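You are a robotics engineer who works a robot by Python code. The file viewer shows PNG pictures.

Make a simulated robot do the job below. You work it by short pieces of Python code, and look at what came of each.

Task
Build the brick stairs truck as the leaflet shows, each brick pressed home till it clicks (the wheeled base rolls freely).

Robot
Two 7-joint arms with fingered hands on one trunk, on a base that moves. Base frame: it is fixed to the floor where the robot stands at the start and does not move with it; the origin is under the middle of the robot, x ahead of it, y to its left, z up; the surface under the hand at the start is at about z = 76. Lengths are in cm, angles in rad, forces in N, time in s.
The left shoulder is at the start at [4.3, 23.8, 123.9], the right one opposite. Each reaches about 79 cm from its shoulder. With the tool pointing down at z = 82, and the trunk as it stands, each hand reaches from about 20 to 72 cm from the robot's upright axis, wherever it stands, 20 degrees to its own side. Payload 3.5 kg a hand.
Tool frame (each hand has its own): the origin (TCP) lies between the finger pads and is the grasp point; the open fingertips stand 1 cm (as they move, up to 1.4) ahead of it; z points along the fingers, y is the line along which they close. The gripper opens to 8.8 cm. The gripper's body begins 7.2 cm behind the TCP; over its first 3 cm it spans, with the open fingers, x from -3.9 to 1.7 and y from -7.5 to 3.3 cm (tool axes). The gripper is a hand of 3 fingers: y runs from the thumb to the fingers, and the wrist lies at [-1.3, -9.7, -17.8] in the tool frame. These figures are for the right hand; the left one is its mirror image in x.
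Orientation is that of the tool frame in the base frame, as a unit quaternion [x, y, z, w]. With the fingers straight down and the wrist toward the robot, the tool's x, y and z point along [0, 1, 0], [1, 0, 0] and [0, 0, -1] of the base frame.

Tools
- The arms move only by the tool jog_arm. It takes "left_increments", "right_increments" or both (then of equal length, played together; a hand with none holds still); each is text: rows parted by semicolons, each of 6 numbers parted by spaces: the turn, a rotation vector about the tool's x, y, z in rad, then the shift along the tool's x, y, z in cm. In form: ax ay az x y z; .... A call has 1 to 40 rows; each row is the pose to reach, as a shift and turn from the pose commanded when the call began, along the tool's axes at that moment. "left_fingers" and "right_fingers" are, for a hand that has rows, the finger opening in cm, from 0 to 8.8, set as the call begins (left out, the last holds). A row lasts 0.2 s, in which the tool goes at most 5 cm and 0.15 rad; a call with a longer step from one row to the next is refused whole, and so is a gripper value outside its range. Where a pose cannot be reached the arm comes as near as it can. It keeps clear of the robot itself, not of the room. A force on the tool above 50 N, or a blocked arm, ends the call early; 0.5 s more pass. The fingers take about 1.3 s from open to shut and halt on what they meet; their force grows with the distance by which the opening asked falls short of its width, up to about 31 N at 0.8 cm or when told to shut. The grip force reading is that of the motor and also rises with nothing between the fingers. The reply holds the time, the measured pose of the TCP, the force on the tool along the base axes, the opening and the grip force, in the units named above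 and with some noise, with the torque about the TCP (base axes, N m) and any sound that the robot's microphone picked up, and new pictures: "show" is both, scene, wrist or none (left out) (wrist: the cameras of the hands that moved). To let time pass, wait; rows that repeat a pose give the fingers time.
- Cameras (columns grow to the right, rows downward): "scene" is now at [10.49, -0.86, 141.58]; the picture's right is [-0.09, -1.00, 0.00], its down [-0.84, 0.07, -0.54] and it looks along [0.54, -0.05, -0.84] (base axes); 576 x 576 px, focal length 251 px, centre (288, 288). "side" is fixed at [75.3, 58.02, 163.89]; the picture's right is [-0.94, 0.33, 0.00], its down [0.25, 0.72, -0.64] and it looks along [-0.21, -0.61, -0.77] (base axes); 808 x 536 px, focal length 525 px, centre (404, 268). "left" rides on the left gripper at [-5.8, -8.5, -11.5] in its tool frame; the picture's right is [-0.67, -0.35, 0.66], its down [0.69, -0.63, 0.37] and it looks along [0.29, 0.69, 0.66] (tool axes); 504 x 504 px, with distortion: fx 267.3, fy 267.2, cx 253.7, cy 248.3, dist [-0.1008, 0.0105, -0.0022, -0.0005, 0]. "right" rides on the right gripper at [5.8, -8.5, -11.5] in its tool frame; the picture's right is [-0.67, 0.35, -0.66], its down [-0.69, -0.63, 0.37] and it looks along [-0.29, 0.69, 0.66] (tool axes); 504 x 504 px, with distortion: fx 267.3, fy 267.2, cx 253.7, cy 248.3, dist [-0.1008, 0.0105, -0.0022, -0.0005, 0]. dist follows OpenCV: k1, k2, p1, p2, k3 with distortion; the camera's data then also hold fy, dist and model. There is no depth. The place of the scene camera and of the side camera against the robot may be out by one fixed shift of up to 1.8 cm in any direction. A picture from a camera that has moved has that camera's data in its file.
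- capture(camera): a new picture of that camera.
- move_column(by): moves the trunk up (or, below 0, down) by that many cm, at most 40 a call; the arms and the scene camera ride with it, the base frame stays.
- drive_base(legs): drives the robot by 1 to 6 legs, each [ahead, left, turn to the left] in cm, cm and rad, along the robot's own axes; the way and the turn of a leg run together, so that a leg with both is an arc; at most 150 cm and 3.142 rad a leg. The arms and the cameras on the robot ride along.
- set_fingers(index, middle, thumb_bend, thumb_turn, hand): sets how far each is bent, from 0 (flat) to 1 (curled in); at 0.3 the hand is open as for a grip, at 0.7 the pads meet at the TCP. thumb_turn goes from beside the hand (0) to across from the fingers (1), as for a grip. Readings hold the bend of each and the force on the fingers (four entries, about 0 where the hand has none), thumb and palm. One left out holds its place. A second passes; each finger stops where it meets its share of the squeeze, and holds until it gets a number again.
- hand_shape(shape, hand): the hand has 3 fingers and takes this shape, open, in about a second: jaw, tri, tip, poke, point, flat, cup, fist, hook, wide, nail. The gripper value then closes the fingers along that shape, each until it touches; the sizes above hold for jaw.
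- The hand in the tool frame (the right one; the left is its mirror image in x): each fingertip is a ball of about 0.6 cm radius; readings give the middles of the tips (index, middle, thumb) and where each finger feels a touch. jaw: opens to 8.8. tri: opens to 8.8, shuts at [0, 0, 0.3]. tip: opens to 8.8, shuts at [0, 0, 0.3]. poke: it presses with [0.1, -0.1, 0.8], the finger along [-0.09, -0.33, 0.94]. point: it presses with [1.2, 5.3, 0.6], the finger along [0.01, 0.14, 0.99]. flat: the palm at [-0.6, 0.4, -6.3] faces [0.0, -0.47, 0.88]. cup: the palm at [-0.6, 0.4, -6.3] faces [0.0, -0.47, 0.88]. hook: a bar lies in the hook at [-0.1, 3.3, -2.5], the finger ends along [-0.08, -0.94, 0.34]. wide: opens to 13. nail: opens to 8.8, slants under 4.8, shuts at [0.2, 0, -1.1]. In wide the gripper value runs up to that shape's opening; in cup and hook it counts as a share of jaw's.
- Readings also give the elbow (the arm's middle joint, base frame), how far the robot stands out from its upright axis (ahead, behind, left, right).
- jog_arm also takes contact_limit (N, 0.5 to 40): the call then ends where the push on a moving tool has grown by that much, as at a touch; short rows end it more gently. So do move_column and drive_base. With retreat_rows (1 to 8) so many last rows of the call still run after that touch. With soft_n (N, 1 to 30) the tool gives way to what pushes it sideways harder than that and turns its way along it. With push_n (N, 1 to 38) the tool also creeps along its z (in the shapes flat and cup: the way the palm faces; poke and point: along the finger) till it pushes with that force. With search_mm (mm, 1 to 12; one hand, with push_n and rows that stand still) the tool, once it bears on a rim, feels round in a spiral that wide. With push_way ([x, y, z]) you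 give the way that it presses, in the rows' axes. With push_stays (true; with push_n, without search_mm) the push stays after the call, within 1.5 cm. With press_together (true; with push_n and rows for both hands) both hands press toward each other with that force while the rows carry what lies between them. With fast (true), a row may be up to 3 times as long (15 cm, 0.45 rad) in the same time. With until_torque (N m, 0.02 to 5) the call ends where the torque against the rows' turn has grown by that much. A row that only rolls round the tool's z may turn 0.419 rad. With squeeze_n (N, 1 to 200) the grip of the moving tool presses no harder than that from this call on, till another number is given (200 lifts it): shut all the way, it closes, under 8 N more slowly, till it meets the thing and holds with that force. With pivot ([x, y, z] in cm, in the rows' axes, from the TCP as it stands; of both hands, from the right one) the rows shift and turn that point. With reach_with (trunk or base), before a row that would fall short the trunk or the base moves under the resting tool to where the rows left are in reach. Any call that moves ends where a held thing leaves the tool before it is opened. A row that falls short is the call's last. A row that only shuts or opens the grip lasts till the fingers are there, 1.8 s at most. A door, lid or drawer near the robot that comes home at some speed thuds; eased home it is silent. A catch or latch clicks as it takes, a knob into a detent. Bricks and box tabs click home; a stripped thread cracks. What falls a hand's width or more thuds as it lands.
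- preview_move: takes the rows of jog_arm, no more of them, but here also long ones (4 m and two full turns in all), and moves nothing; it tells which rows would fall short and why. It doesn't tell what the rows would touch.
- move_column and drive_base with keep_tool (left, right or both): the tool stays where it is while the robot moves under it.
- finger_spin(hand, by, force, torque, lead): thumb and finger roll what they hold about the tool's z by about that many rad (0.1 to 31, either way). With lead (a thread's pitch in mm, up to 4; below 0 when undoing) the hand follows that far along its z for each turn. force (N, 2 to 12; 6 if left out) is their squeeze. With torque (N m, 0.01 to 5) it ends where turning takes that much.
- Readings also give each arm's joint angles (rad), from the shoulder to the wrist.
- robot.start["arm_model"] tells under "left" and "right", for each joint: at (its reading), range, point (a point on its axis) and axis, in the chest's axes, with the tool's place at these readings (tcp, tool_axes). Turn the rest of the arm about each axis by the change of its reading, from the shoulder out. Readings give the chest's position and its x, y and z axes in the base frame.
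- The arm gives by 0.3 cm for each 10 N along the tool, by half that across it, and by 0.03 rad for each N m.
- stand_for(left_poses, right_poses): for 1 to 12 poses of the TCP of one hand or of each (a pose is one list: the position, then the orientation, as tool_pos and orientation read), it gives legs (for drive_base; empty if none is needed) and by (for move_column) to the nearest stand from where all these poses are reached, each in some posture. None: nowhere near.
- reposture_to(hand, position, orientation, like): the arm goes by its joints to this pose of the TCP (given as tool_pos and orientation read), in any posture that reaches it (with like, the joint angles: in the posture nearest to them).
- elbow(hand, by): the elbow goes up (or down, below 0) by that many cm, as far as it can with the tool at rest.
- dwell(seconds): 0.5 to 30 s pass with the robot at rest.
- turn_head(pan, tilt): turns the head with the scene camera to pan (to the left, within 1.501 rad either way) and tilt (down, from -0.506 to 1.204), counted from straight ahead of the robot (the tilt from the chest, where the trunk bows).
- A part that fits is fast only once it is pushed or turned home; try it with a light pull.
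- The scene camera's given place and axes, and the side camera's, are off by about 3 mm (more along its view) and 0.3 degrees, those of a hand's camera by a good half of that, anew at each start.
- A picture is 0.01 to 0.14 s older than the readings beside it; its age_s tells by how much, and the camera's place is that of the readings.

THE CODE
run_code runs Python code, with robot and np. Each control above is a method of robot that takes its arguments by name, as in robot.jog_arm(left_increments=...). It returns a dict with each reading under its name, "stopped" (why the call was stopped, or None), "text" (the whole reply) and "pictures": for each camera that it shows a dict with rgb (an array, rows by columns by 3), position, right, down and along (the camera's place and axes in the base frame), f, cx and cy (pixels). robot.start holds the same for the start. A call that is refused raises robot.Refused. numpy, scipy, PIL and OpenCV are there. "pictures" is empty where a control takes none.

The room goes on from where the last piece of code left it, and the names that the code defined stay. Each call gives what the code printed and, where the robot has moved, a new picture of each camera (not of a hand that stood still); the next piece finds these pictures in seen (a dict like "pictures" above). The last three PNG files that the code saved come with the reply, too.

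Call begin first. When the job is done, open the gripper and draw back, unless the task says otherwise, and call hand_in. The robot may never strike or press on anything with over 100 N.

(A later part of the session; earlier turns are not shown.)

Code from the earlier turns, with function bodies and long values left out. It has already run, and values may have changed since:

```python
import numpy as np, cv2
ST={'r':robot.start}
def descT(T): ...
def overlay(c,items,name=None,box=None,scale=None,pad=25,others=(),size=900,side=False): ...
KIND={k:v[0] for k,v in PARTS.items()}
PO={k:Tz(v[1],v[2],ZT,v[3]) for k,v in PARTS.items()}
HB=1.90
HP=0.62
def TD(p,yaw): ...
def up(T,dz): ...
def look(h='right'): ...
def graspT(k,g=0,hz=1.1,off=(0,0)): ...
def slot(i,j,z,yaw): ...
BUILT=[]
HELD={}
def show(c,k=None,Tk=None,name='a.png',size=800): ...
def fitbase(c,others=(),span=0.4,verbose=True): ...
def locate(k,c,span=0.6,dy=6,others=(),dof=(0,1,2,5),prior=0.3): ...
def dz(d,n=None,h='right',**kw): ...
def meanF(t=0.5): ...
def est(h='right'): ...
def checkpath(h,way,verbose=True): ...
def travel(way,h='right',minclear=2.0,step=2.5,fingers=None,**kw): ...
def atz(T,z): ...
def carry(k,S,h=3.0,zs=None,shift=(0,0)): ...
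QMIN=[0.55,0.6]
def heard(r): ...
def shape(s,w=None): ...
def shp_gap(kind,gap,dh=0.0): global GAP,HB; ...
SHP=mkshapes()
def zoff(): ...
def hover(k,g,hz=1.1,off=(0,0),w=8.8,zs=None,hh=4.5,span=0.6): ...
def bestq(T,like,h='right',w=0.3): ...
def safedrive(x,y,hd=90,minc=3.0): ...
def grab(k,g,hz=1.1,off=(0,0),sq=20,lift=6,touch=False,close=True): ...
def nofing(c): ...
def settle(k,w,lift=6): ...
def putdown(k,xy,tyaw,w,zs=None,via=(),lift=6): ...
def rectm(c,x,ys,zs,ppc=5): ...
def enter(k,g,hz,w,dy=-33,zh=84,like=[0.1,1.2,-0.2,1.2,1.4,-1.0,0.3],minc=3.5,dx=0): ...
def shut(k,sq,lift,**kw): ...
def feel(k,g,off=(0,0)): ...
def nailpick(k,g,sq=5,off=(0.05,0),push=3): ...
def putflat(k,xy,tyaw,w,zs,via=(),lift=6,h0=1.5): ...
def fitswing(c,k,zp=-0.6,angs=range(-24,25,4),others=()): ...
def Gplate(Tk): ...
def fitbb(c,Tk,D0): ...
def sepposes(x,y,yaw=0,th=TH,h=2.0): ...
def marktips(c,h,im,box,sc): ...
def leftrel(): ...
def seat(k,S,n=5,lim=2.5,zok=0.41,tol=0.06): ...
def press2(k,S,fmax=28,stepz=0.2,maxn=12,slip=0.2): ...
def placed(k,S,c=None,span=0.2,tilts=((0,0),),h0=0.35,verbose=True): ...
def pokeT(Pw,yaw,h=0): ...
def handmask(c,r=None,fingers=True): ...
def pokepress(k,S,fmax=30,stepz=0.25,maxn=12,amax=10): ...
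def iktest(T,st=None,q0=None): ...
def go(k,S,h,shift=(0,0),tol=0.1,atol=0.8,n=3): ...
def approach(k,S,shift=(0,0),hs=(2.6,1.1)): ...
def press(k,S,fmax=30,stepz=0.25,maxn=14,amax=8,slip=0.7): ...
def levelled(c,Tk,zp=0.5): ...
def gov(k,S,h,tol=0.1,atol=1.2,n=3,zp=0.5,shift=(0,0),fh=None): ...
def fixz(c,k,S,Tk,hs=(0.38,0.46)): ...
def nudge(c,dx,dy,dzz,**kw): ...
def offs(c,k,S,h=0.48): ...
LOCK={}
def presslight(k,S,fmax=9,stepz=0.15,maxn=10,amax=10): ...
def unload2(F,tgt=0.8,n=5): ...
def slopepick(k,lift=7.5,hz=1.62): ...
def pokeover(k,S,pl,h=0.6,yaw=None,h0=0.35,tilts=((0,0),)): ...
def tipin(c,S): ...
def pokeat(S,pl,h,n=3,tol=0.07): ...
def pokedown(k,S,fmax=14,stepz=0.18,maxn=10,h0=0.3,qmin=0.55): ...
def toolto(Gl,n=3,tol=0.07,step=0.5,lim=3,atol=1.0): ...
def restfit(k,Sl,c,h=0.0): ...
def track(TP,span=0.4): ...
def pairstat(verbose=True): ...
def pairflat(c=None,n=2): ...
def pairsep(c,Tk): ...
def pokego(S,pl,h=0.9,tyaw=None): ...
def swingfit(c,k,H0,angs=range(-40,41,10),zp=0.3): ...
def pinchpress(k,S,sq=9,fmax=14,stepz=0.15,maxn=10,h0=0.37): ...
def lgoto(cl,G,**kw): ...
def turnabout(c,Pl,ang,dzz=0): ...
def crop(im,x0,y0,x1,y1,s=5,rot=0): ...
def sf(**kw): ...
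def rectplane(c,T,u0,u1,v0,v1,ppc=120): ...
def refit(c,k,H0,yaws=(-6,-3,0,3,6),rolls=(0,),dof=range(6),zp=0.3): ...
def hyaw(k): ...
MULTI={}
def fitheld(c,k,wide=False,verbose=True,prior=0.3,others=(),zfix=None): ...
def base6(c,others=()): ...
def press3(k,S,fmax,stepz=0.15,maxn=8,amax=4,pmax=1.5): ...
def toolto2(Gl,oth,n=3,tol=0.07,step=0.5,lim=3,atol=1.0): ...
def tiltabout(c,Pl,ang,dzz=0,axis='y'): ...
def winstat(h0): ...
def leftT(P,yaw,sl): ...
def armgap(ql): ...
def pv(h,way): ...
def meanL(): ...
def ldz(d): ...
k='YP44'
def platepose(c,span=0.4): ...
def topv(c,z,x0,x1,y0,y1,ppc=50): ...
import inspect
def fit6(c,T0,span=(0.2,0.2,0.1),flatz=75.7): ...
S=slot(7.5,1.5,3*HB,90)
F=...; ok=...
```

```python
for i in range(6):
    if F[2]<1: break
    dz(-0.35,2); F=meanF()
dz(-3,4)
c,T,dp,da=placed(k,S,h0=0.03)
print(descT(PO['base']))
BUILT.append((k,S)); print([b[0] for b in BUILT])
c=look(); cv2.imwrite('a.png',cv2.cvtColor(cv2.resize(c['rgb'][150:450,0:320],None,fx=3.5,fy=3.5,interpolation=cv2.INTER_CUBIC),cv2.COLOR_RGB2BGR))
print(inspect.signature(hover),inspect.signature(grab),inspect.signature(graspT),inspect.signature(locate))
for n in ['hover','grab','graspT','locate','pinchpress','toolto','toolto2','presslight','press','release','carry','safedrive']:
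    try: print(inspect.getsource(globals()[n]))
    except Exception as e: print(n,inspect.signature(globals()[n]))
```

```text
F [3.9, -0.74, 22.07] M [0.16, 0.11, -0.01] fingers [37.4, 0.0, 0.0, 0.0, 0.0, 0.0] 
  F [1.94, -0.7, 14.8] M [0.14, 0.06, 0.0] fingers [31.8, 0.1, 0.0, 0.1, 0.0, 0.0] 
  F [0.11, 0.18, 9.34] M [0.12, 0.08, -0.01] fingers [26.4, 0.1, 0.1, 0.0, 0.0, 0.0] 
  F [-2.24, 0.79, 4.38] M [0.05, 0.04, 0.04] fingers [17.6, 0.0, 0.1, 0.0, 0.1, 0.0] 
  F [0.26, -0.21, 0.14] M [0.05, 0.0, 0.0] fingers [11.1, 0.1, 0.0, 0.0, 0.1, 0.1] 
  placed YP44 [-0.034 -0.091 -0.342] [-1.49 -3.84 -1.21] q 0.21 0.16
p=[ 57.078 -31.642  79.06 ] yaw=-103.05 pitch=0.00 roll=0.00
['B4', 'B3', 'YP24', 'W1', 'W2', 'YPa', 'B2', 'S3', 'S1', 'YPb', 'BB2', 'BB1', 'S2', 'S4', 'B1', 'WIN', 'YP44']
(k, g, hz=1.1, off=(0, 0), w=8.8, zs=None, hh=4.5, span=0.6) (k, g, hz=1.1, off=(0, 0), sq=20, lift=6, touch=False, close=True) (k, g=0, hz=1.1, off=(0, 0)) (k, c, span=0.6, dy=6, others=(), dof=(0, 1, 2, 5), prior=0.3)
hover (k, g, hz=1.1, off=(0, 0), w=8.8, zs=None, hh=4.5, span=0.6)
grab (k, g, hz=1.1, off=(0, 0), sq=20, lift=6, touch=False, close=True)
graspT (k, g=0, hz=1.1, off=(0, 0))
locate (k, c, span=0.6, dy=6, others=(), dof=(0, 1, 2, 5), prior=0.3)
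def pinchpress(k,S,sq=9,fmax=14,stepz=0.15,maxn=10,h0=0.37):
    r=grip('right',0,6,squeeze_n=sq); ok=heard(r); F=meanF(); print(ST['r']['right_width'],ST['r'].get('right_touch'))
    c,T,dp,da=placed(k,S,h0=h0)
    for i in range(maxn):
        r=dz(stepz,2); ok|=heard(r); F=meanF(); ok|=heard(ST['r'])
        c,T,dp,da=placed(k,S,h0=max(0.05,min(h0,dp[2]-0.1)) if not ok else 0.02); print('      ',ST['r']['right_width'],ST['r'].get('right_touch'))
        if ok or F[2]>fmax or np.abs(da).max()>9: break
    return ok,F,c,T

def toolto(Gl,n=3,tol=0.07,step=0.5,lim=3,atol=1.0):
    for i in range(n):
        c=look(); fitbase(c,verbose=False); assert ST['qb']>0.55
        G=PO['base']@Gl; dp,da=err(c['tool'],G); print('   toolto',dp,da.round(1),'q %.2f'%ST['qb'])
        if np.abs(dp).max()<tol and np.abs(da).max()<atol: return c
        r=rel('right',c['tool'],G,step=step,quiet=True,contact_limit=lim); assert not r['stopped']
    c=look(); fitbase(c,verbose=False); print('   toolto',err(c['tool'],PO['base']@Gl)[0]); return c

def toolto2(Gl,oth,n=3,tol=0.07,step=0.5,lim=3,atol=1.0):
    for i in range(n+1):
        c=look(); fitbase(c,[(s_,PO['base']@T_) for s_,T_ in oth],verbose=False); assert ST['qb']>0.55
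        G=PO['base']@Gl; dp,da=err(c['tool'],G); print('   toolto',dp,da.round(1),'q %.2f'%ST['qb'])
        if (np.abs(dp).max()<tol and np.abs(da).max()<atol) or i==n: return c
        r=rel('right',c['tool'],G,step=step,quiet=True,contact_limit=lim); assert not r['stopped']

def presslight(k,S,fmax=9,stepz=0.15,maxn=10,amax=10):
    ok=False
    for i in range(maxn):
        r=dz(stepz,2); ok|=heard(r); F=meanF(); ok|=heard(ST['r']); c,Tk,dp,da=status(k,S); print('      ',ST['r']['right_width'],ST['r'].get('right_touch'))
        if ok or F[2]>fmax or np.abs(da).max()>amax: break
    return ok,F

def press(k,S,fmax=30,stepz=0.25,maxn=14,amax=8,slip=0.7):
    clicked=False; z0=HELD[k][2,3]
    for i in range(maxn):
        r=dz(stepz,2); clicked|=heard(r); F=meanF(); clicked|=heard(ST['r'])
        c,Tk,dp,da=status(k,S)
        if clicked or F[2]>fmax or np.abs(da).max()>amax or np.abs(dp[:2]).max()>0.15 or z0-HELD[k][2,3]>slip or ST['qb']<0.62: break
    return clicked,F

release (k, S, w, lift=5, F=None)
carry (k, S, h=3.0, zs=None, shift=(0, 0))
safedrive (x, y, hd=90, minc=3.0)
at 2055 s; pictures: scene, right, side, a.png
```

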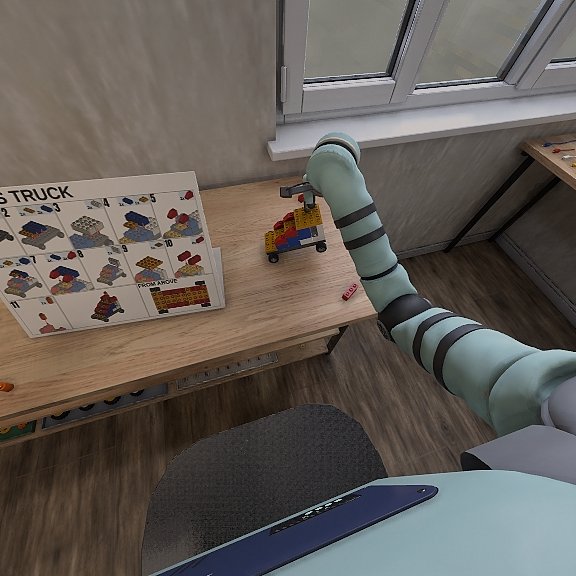

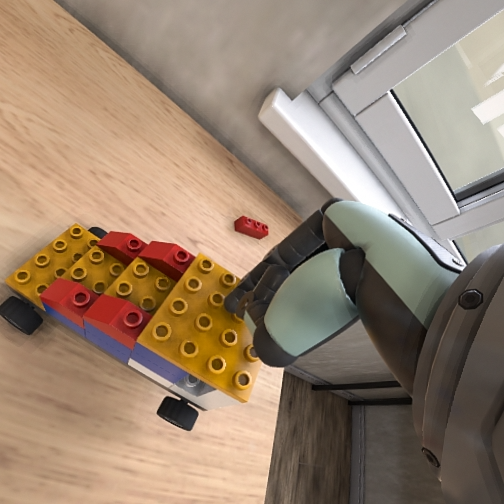

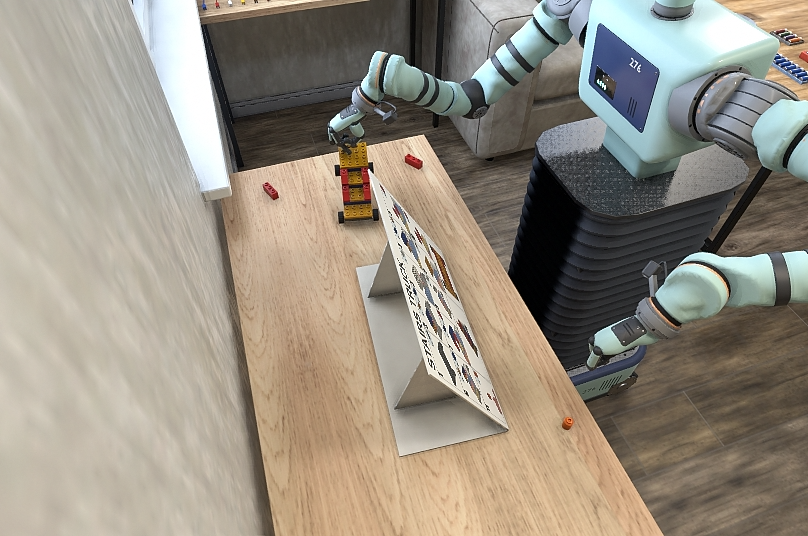

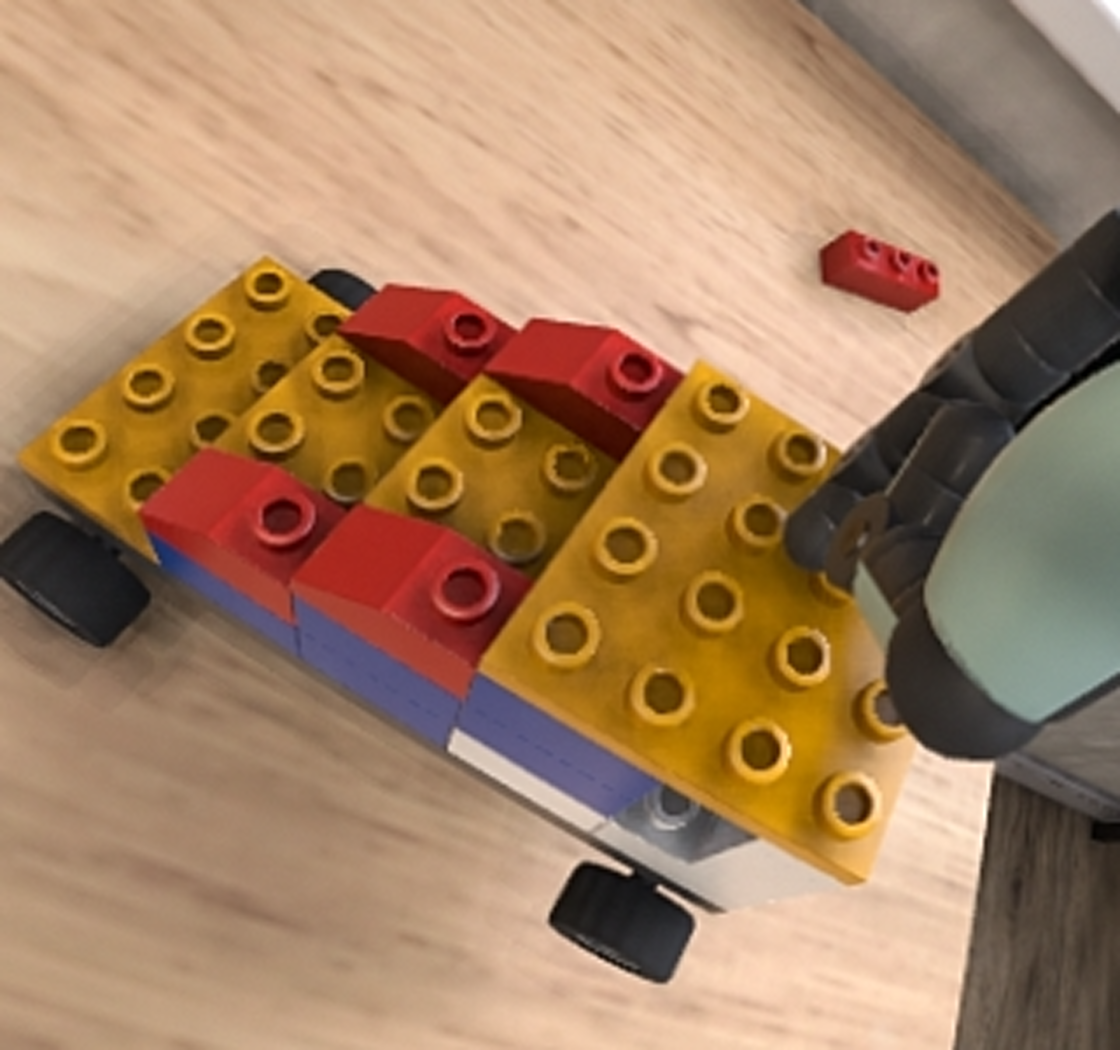

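```python
F=meanF(); print(ST['r'].get('right_touch'),ST['r']['right_fingertips'][0])
r=dz(2.4,12,contact_limit=2.5); F=meanF()
c=look(); T=base6(c); print(descT(T) if not isinstance(T,tuple) else T, ST['qb'])
r=dz(0.9,9,contact_limit=2.0); F=meanF(); print(ST['r'].get('right_touch'),ST['r']['right_fingertips'][0])
c=look(); Tb=fitbase(c); print(tipin(c,S))
```

```text
F [0.25, 0.11, -1.59] M [-0.05, -0.04, 0.01] fingers [23.0, 0.0, 0.1, 0.1, 0.0, 0.0] 
[[0.17, -0.73, 0.51], None, None] [0.31, -0.8, -0.11]
  F [-0.12, 0.61, 0.12] M [0.01, 0.03, -0.01] fingers [0.0, 0.1, 0.0, 0.0, 0.1, 0.0] 
(array([[ -0.224,   0.974,   0.003,  56.928],
       [ -0.974,  -0.224,   0.002, -31.378],
       [  0.002,  -0.002,   1.   ,  78.98 ],
       [  0.   ,   0.   ,   0.   ,   1.   ]]), np.float64(0.7282600393768882), array([-102.969,   -0.131,   -0.118])) 0.16255562160543927
  >> ["stopped in row 6 (right hand): the force on the tool changed by as much as was asked; the commanded pose now lies on the row's line, as far along as the tool got"]
  F [0.95, -0.43, 1.22] M [0.0, 0.0, 0.04] fingers [1.5, 0.0, 0.0, 0.0, 0.0, 0.0] 
[[0.05, -0.37, 0.68], None, None] [0.23, -0.08, 0.22]
base p=[ 57.023 -31.451  78.879] yaw=-102.88 pitch=0.00 roll=0.00 q 0.71 moved [-0.055  0.191 -0.181]
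[ 1.581 -0.549  0.945]
at 2061 s; pictures: scene, right, side
```

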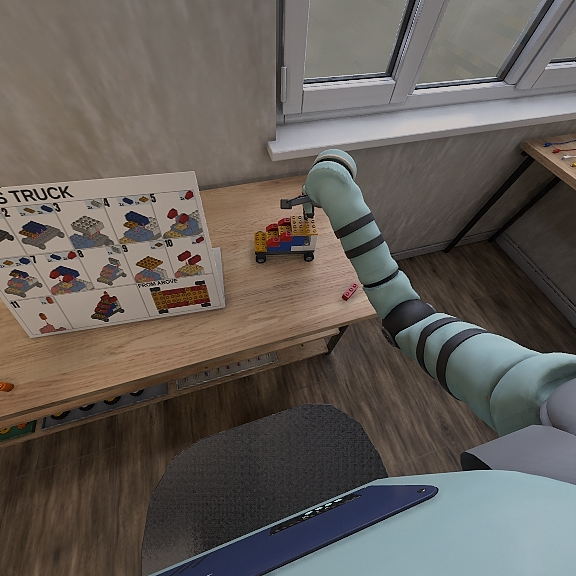

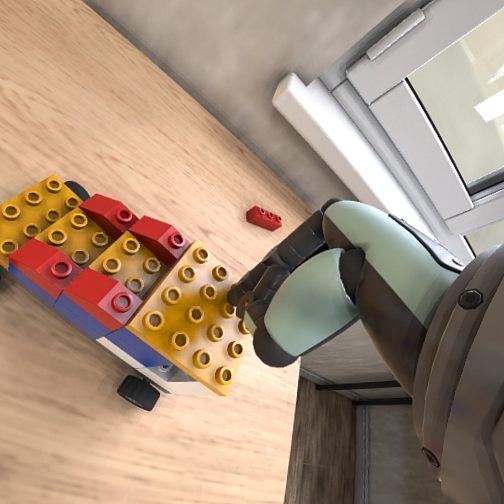

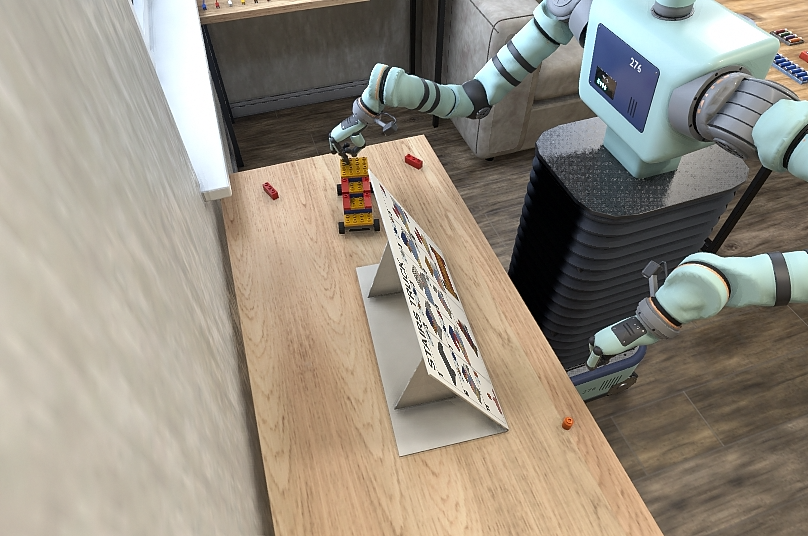

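```python
dz(-0.6,3); F=meanF(); c=look(); Tb=fitbase(c)
dz(-2.5,4); F=meanF()
BUILT.pop()
c,T,dp,da=placed(k,S,h0=0.03)
BUILT.append((k,S)); print(descT(PO['base']))
print(SHP[KIND['R2']].keys() if hasattr(SHP[KIND['R2']],'keys') else type(SHP[KIND['R2']]), KIND['R2'], KIND['O'], descT(PO['R2']))
cv2.imwrite('a.png',cv2.cvtColor(cv2.resize(c['rgb'][150:450,0:320],None,fx=3.5,fy=3.5,interpolation=cv2.INTER_CUBIC),cv2.COLOR_RGB2BGR))
s=robot.capture(camera='scene')['pictures']['scene']['rgb']
cv2.imwrite('b.png',cv2.cvtColor(cv2.resize(s[225:340,0:230],None,fx=6,fy=6,interpolation=cv2.INTER_CUBIC),cv2.COLOR_RGB2BGR))
```

```text
F [0.47, -0.39, -0.2] M [-0.03, 0.02, 0.01] fingers [0.0, 0.0, 0.0, 0.0, 0.0, 0.1] 
base p=[ 57.003 -31.305  78.935] yaw=-102.92 pitch=0.00 roll=0.00 q 0.73 moved [-0.021  0.146  0.055]
  F [-0.15, 0.15, -0.19] M [0.05, 0.0, 0.01] fingers [0.0, 0.0, 0.0, 0.0, 0.1, 0.0] 
  placed YP44 [-0.039 -0.017  0.081] [-0.28 -0.25  0.01] q 0.77 0.73
p=[ 57.036 -31.388  78.932] yaw=-102.96 pitch=0.00 roll=0.00
<class 'Shape'> b13 round p=[ 38.696 -43.279  75.847] yaw=-58.76 pitch=0.00 roll=0.00
at 2065 s; pictures: scene, right, side, a.png, b.png
```

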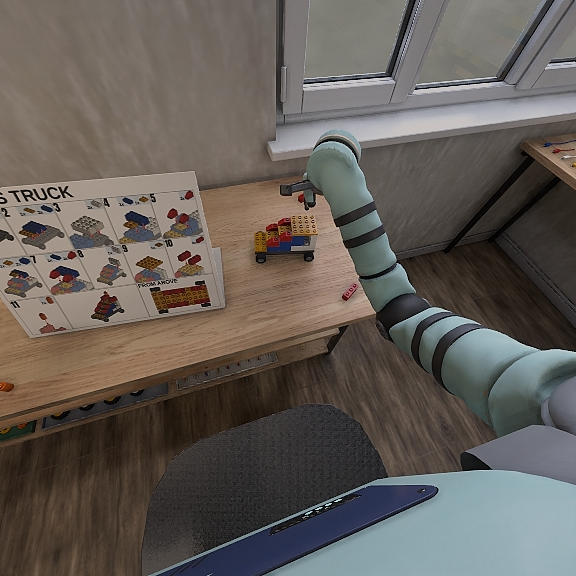

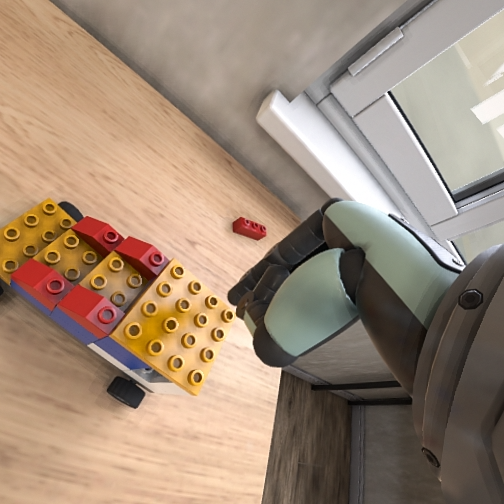

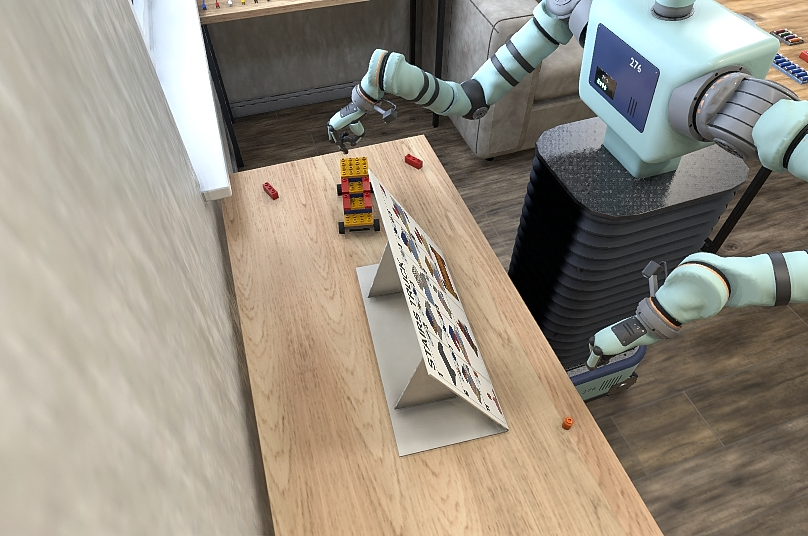

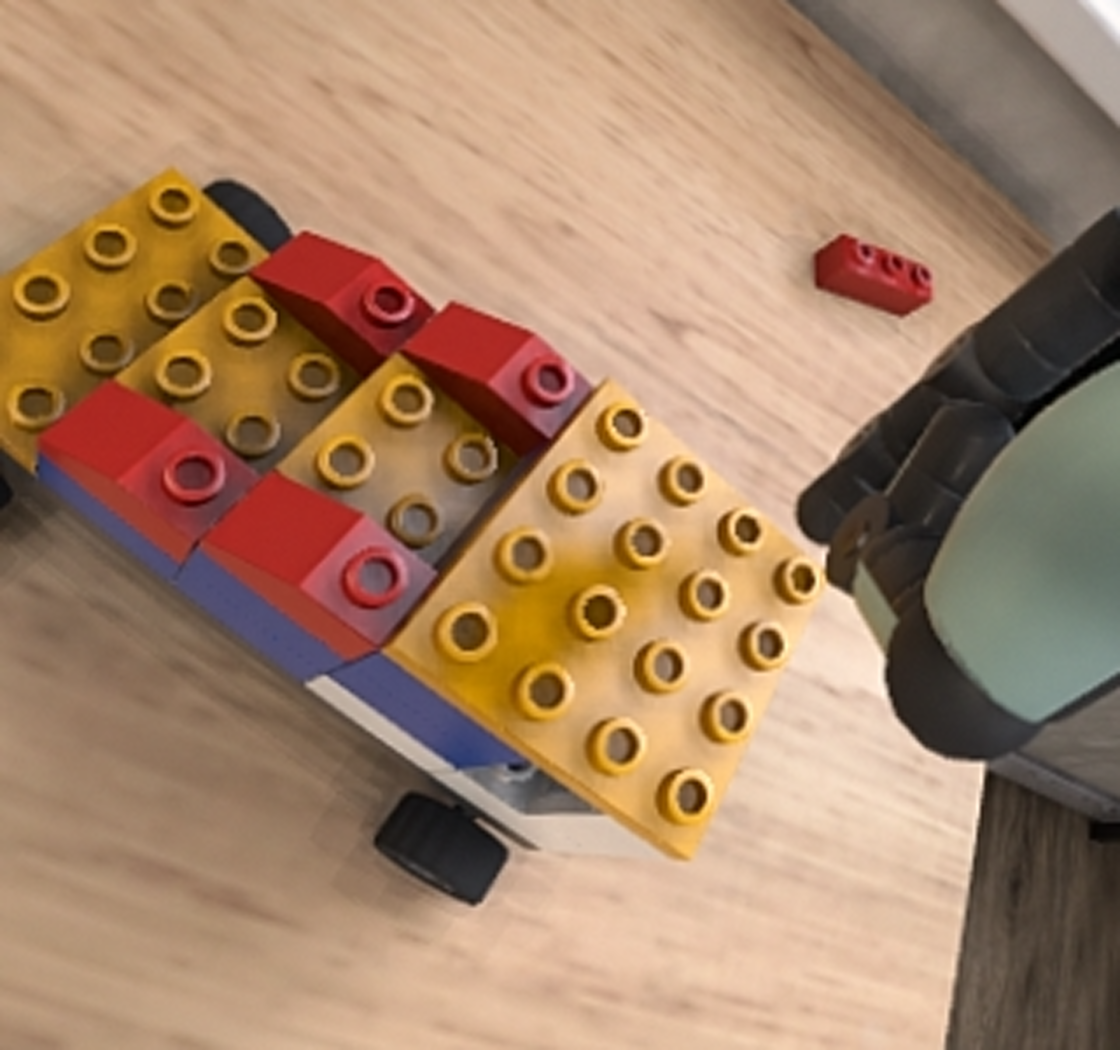

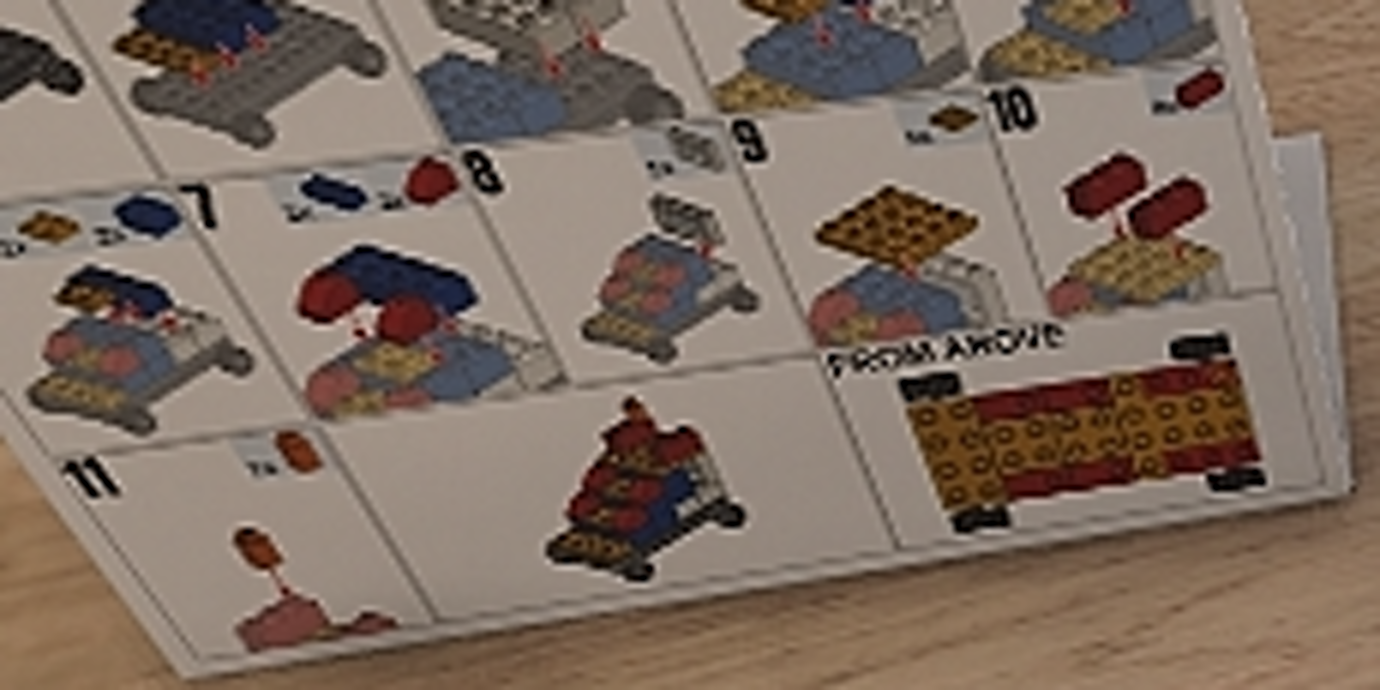

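```python
k='R2'
for g in (0,90,-90):
    G=graspT(k,g,1.6); print(g,G[:3,3],G[:3,1])
G=graspT(k,90,1.6)
print(checkpath('right',[atz(est(),92),TD((46,-42,88),10),up(G,4.5),G]))
print(QMIN,LOCK,MULTI)
```

```text
0 [ 38.696 -43.279  77.797] [ 0.519 -0.855  0.   ]
90 [ 38.696 -43.279  77.797] [0.855 0.519 0.   ]
-90 [ 38.696 -43.279  77.797] [-0.855 -0.519  0.   ]
path: leaflet 13.9 wall 26.9 table 10.3 ikerr 0.00 q [ 0.09  0.19  0.29  2.03  1.21 -1.84 -0.05]
[np.float64(13.912815903826633), np.float64(26.931553218522325), np.float64(10.338145265610592), np.float64(3.92971174323682e-05)]
[0.5, 0.52] {'S3': (0, 1, 4), 'S1': (0, 1, 3, 4, 5), 'S2': (0, 1, 4, 5), 'S4': (0, 1, 4, 5)} {}
at 2065 s; pictures: none, as the robot has not moved
```

```python
shape('tri',4.0)
hover(k,90,hz=1.3,w=4.0,zs=91)
print(descT(PO[k]))
```

```text
path: leaflet 13.8 wall 26.9 table 14.0 ikerr 0.00 q [ 0.1   0.39  0.22  2.12  1.33 -1.86  0.18]
travel -> [38.58, -43.37, 81.87] F [0.1, -0.4, 0.0] q [ 0.14  0.22  0.32  2.14  1.33 -2.03  0.14] clear [27.2, 16.0, 45.9, 14.7] 
R2 p=[ 38.595 -43.163  75.847] yaw=-58.31 pitch=0.00 roll=0.00 q 0.86 moved [-0.101  0.117  0.   ] 0.45
p=[ 38.595 -43.163  75.847] yaw=-58.31 pitch=0.00 roll=0.00
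at 2071 s; pictures: scene, right, side, h.png
```

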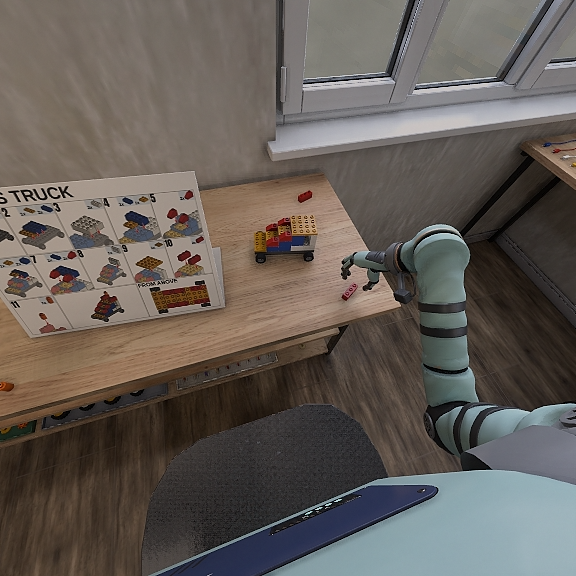

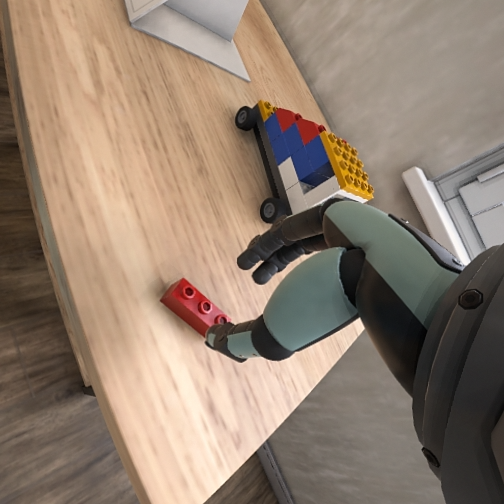

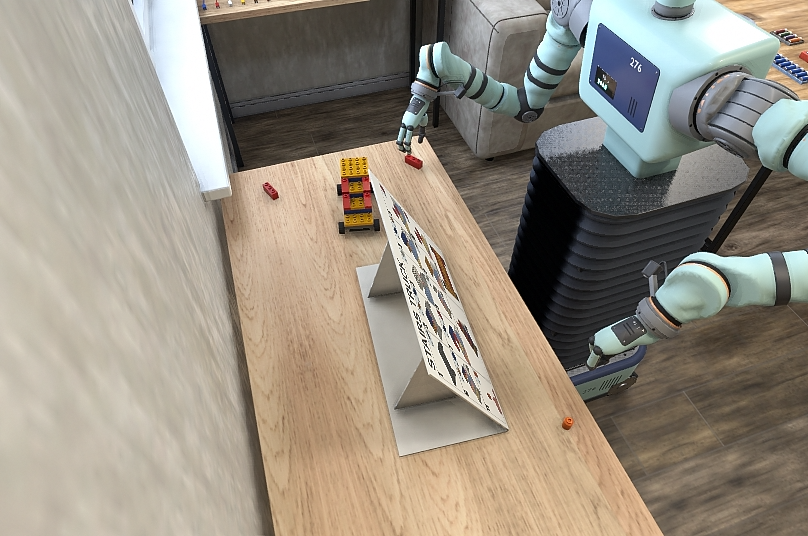

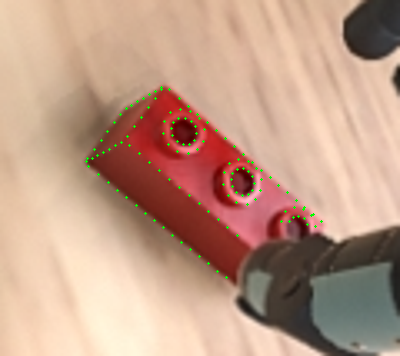

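```python
c=look(); cv2.imwrite('s.png',cv2.cvtColor(cv2.resize(c['rgb'][85:235,225:385],None,fx=6,fy=6,interpolation=cv2.INTER_CUBIC),cv2.COLOR_RGB2BGR))
grab(k,90,hz=1.3,sq=12,lift=4)
c=look(); Tk=fitheld(c,k); print(ST['r'].get('right_touch'), ST['r'].get('right_width'),ST['r']['right_fingertips'],HELD[k])
```

```text
R2 p=[ 38.595 -43.162  75.847] yaw=-58.29 pitch=0.00 roll=0.00 q 0.86 moved [-0.  0.  0.] 0.02
R2 p=[ 38.536 -43.106  75.847] yaw=-58.48 pitch=0.00 roll=0.00 q 0.82 moved [-0.059  0.056  0.   ] -0.19
R2 p=[ 38.563 -43.249  75.847] yaw=-58.57 pitch=0.00 roll=0.00 q 0.81 moved [ 0.027 -0.143  0.   ] -0.09
R2 p=[ 38.568 -43.354  75.847] yaw=-58.29 pitch=0.00 roll=0.00 q 0.83 moved [ 0.005 -0.106  0.   ] 0.27
z samples [77.35 77.47 77.4  77.58 77.49 77.4 ] tcp above table 1.60 off (array([-0.003,  0.01 ,  0.05 ]), array([0.104, 0.372, 0.479]))
grip 0 0.81 [7.5, 5.5, 0.1, 0.1, 12.9, 0.0] [[0.8, 0.53, 0.38], [-0.77, 0.66, 0.27], [0.07, -0.97, 0.3]] [-0.29, -0.26, 0.35] [[0.86, 0.82, 0.48], [-0.64, 1.14, 0.25], [-0.12, -1.36, 0.25]]
R2 p=[ 38.455 -43.483  75.847] yaw=-48.68 pitch=0.00 roll=0.00 q 0.82 moved [-0.113 -0.129  0.   ] 9.61
  in tool [-0.034 -0.167  1.6  ]
held R2 in tool [-0.033 -0.196  1.63 ] up [ 0.012  0.01  -1.   ] change [-0.006 -0.028 -0.03 ] [-0.48 -0.89 -2.57] q 0.84
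held R2 in tool [-0.033 -0.195  1.63 ] up [ 0.012  0.01  -1.   ] change [0. 0. 0.] [ 0.03 -0.03 -0.04] q 0.85
[[0.81, 0.55, 0.38], [-0.7, 0.68, 0.34], [-0.04, -1.01, 0.27]] 0.79 [[0.86, 0.82, 0.48], [-0.64, 1.14, 0.25], [-0.02, -1.38, 0.35]] [[-0.991  0.13   0.012 -0.033]
 [ 0.131  0.991  0.01  -0.195]
 [-0.011  0.011 -1.     1.63 ]
 [ 0.     0.     0.     1.   ]]
at 2079 s; pictures: scene, right, side, s.png, h.png
```

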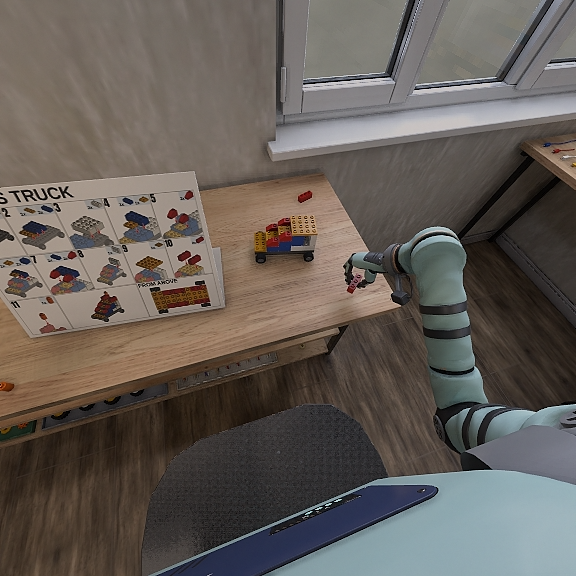

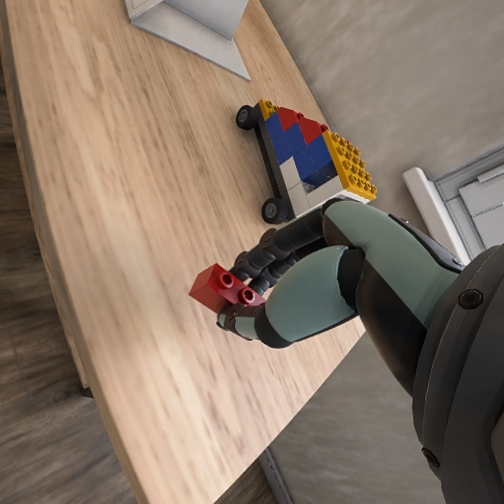

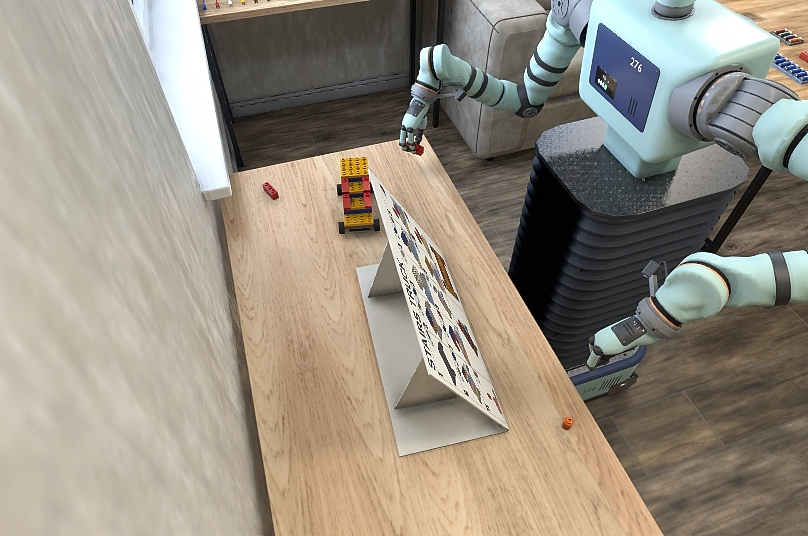

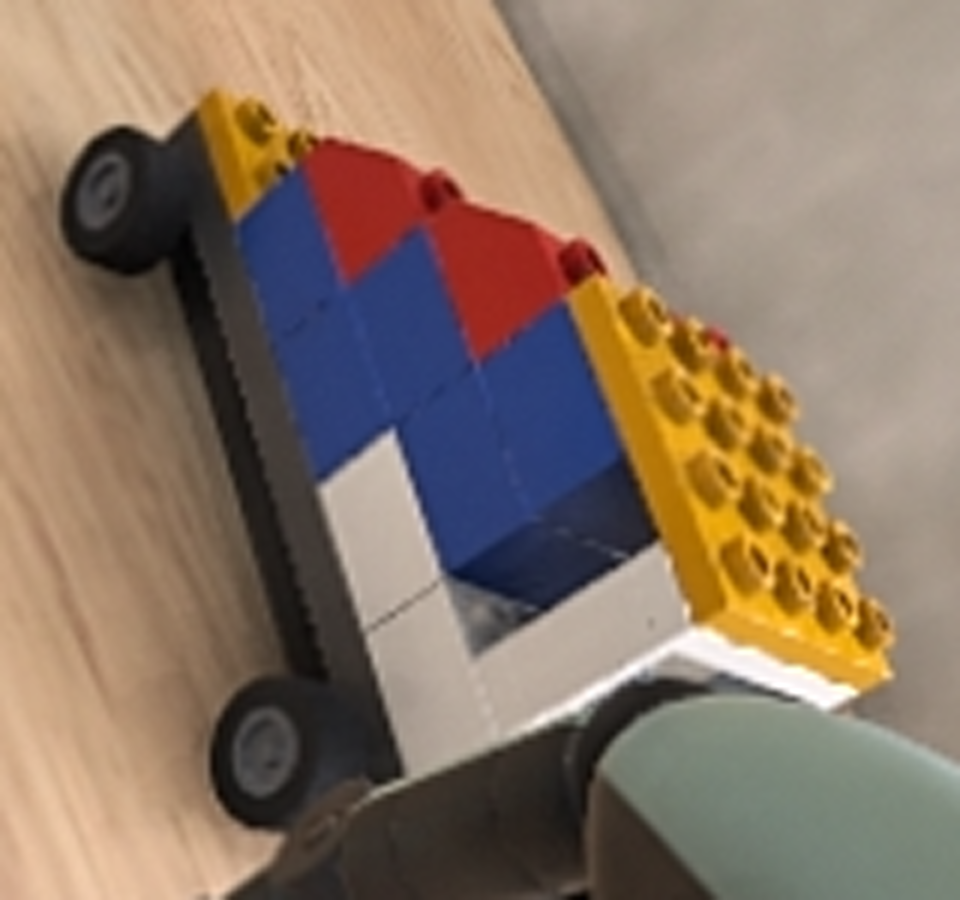

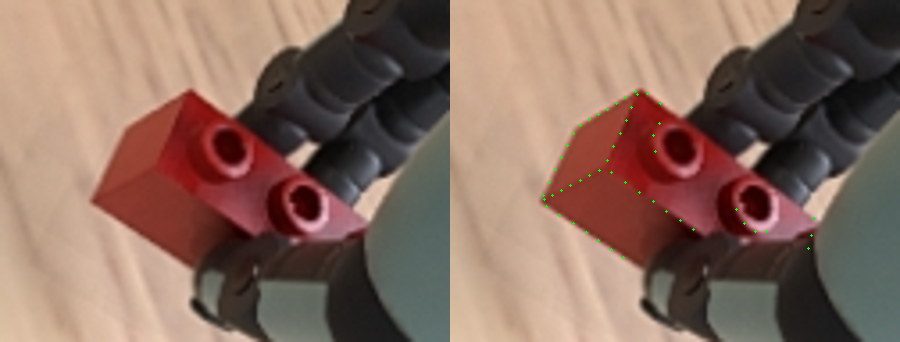

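```python
BUILT[-1]=('YP44',slot(7.5,1.5,3*HB+0.05,90))
ZR=3*HB+HP+0.05
S=slot(8,3,ZR,0)
r=travel([TD((44,-42,90),15)]); 
carry(k,S,h=3.0,zs=91)
c,Tk,Tb=go(k,S,2.0,tol=0.14,atol=1.2,n=2)
c,Tk,Tb=go(k,S,1.1,tol=0.1,atol=1.0,n=2)
print(HELD[k][:3,3],ST['r'].get('right_touch'))
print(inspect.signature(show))
overlay(c,[(SHP[KIND[k]],Tk)],name='o.png',side=True) if False else None
```

```text
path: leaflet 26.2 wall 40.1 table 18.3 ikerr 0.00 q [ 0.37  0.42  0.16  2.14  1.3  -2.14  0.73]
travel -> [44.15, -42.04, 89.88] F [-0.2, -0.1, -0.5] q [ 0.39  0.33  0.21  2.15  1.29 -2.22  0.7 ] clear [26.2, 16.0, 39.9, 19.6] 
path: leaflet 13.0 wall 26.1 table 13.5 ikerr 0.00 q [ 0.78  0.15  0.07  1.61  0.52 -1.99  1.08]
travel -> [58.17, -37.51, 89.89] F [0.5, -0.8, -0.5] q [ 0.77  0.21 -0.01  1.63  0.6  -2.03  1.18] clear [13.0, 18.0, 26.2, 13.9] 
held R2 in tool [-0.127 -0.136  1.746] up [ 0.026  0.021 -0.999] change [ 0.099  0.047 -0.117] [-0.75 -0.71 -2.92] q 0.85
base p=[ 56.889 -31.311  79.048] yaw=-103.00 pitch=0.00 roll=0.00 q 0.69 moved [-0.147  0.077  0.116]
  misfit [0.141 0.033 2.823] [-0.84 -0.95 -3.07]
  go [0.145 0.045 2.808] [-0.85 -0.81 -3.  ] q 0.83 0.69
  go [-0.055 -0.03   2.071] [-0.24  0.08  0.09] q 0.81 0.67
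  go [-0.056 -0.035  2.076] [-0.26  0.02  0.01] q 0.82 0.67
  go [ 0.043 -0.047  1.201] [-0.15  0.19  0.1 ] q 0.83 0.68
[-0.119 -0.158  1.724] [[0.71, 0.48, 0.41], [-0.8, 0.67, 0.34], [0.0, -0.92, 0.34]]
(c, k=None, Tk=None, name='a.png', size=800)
at 2085 s; pictures: scene, right, side, a.png
```

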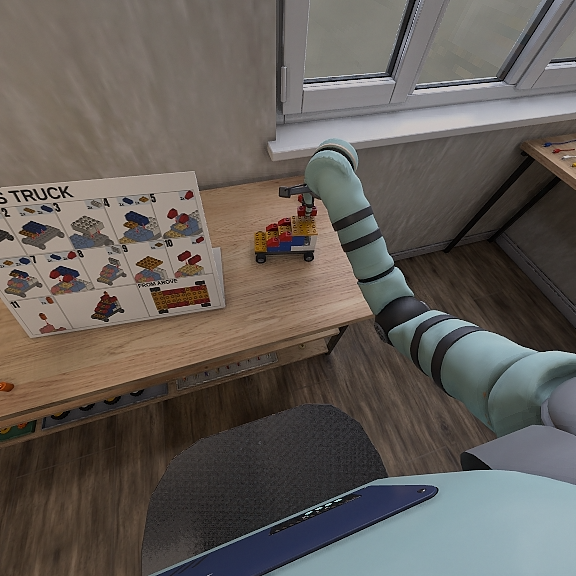

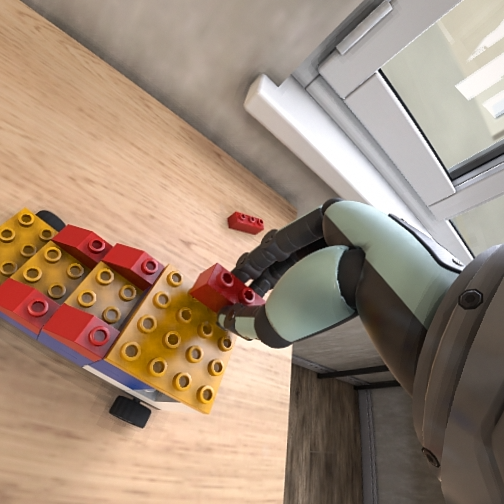

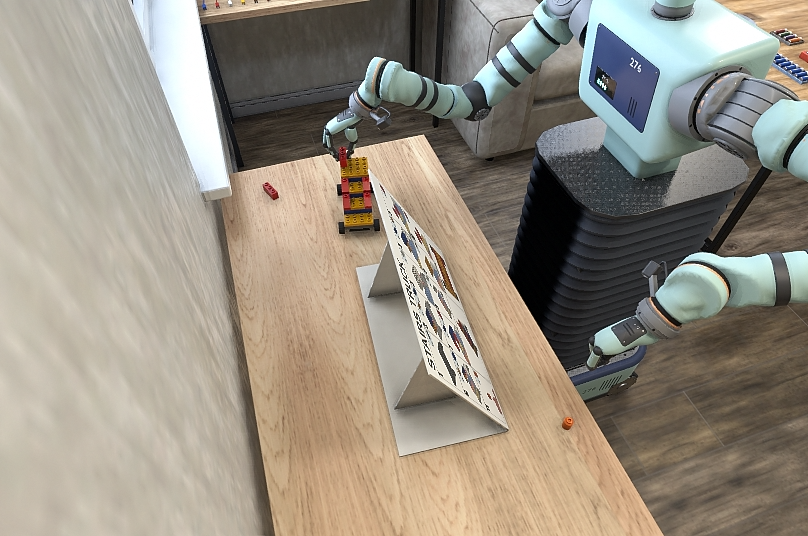

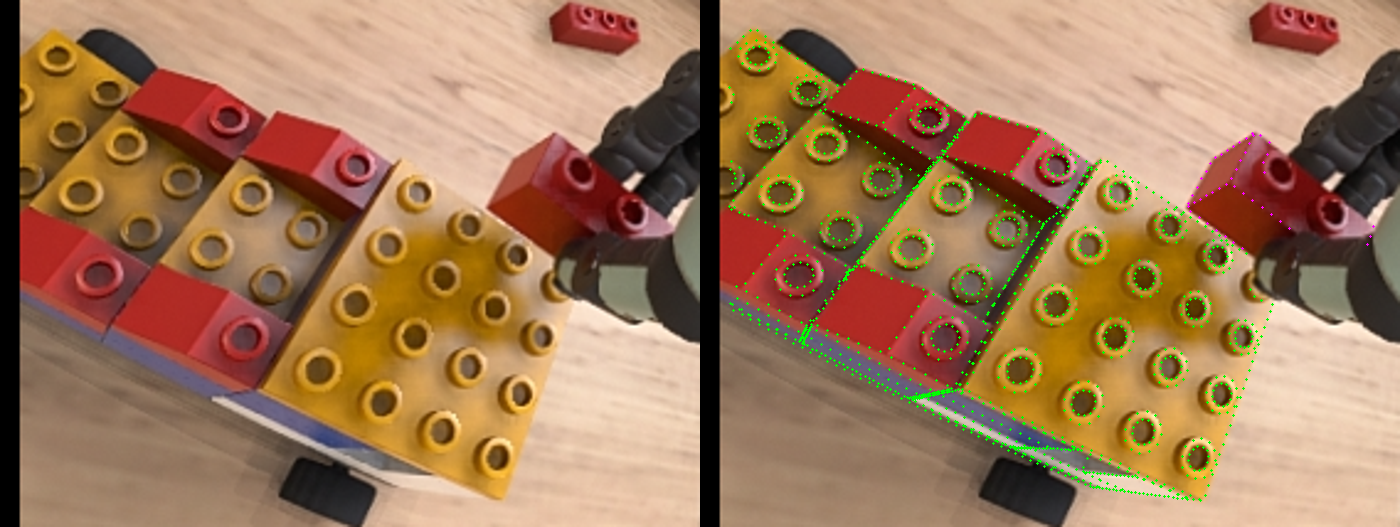

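```python
print(c.keys())
cc=nofing(c); print(cc.keys())
im=c['rgb'].copy()
m=cc.get('mask'); print(None if m is None else (m.shape,m.dtype,m.mean()))
x0,y0,sc=180,250,9
big=cv2.resize(im[y0:y0+100,x0:x0+110],None,fx=sc,fy=sc,interpolation=cv2.INTER_CUBIC)
if m is not None:
    mm=cv2.resize(m[y0:y0+100,x0:x0+110].astype(np.uint8),None,fx=sc,fy=sc,interpolation=cv2.INTER_NEAREST)
    cs,_=cv2.findContours(mm,cv2.RETR_LIST,cv2.CHAIN_APPROX_NONE); cv2.drawContours(big,cs,-1,(0,255,0),1)
for u in range(x0,x0+110,10): cv2.putText(big,str(u),((u-x0)*sc,12),0,0.4,(0,0,255),1); cv2.line(big,((u-x0)*sc+4,14),((u-x0)*sc+4,24),(0,0,255),1)
for v in range(y0,y0+100,10): cv2.putText(big,str(v),(0,(v-y0)*sc+8),0,0.4,(0,0,255),1)
cv2.imwrite('a.png',cv2.cvtColor(big,cv2.COLOR_RGB2BGR))
```

```text
dict_keys(['position', 'right', 'down', 'along', 'f', 'cx', 'cy', 'fy', 'dist', 'model', 'age_s', 'rgb', 'tool', 'mask', 'r', 'raw', '_L', '_I', '_G'])
dict_keys(['position', 'right', 'down', 'along', 'f', 'cx', 'cy', 'fy', 'dist', 'model', 'age_s', 'rgb', 'tool', 'mask', 'r', 'raw', '_L', '_I', '_G'])
((504, 504), dtype('bool'), np.float64(0.1668044532627866))
at 2085 s; pictures: a.png
```

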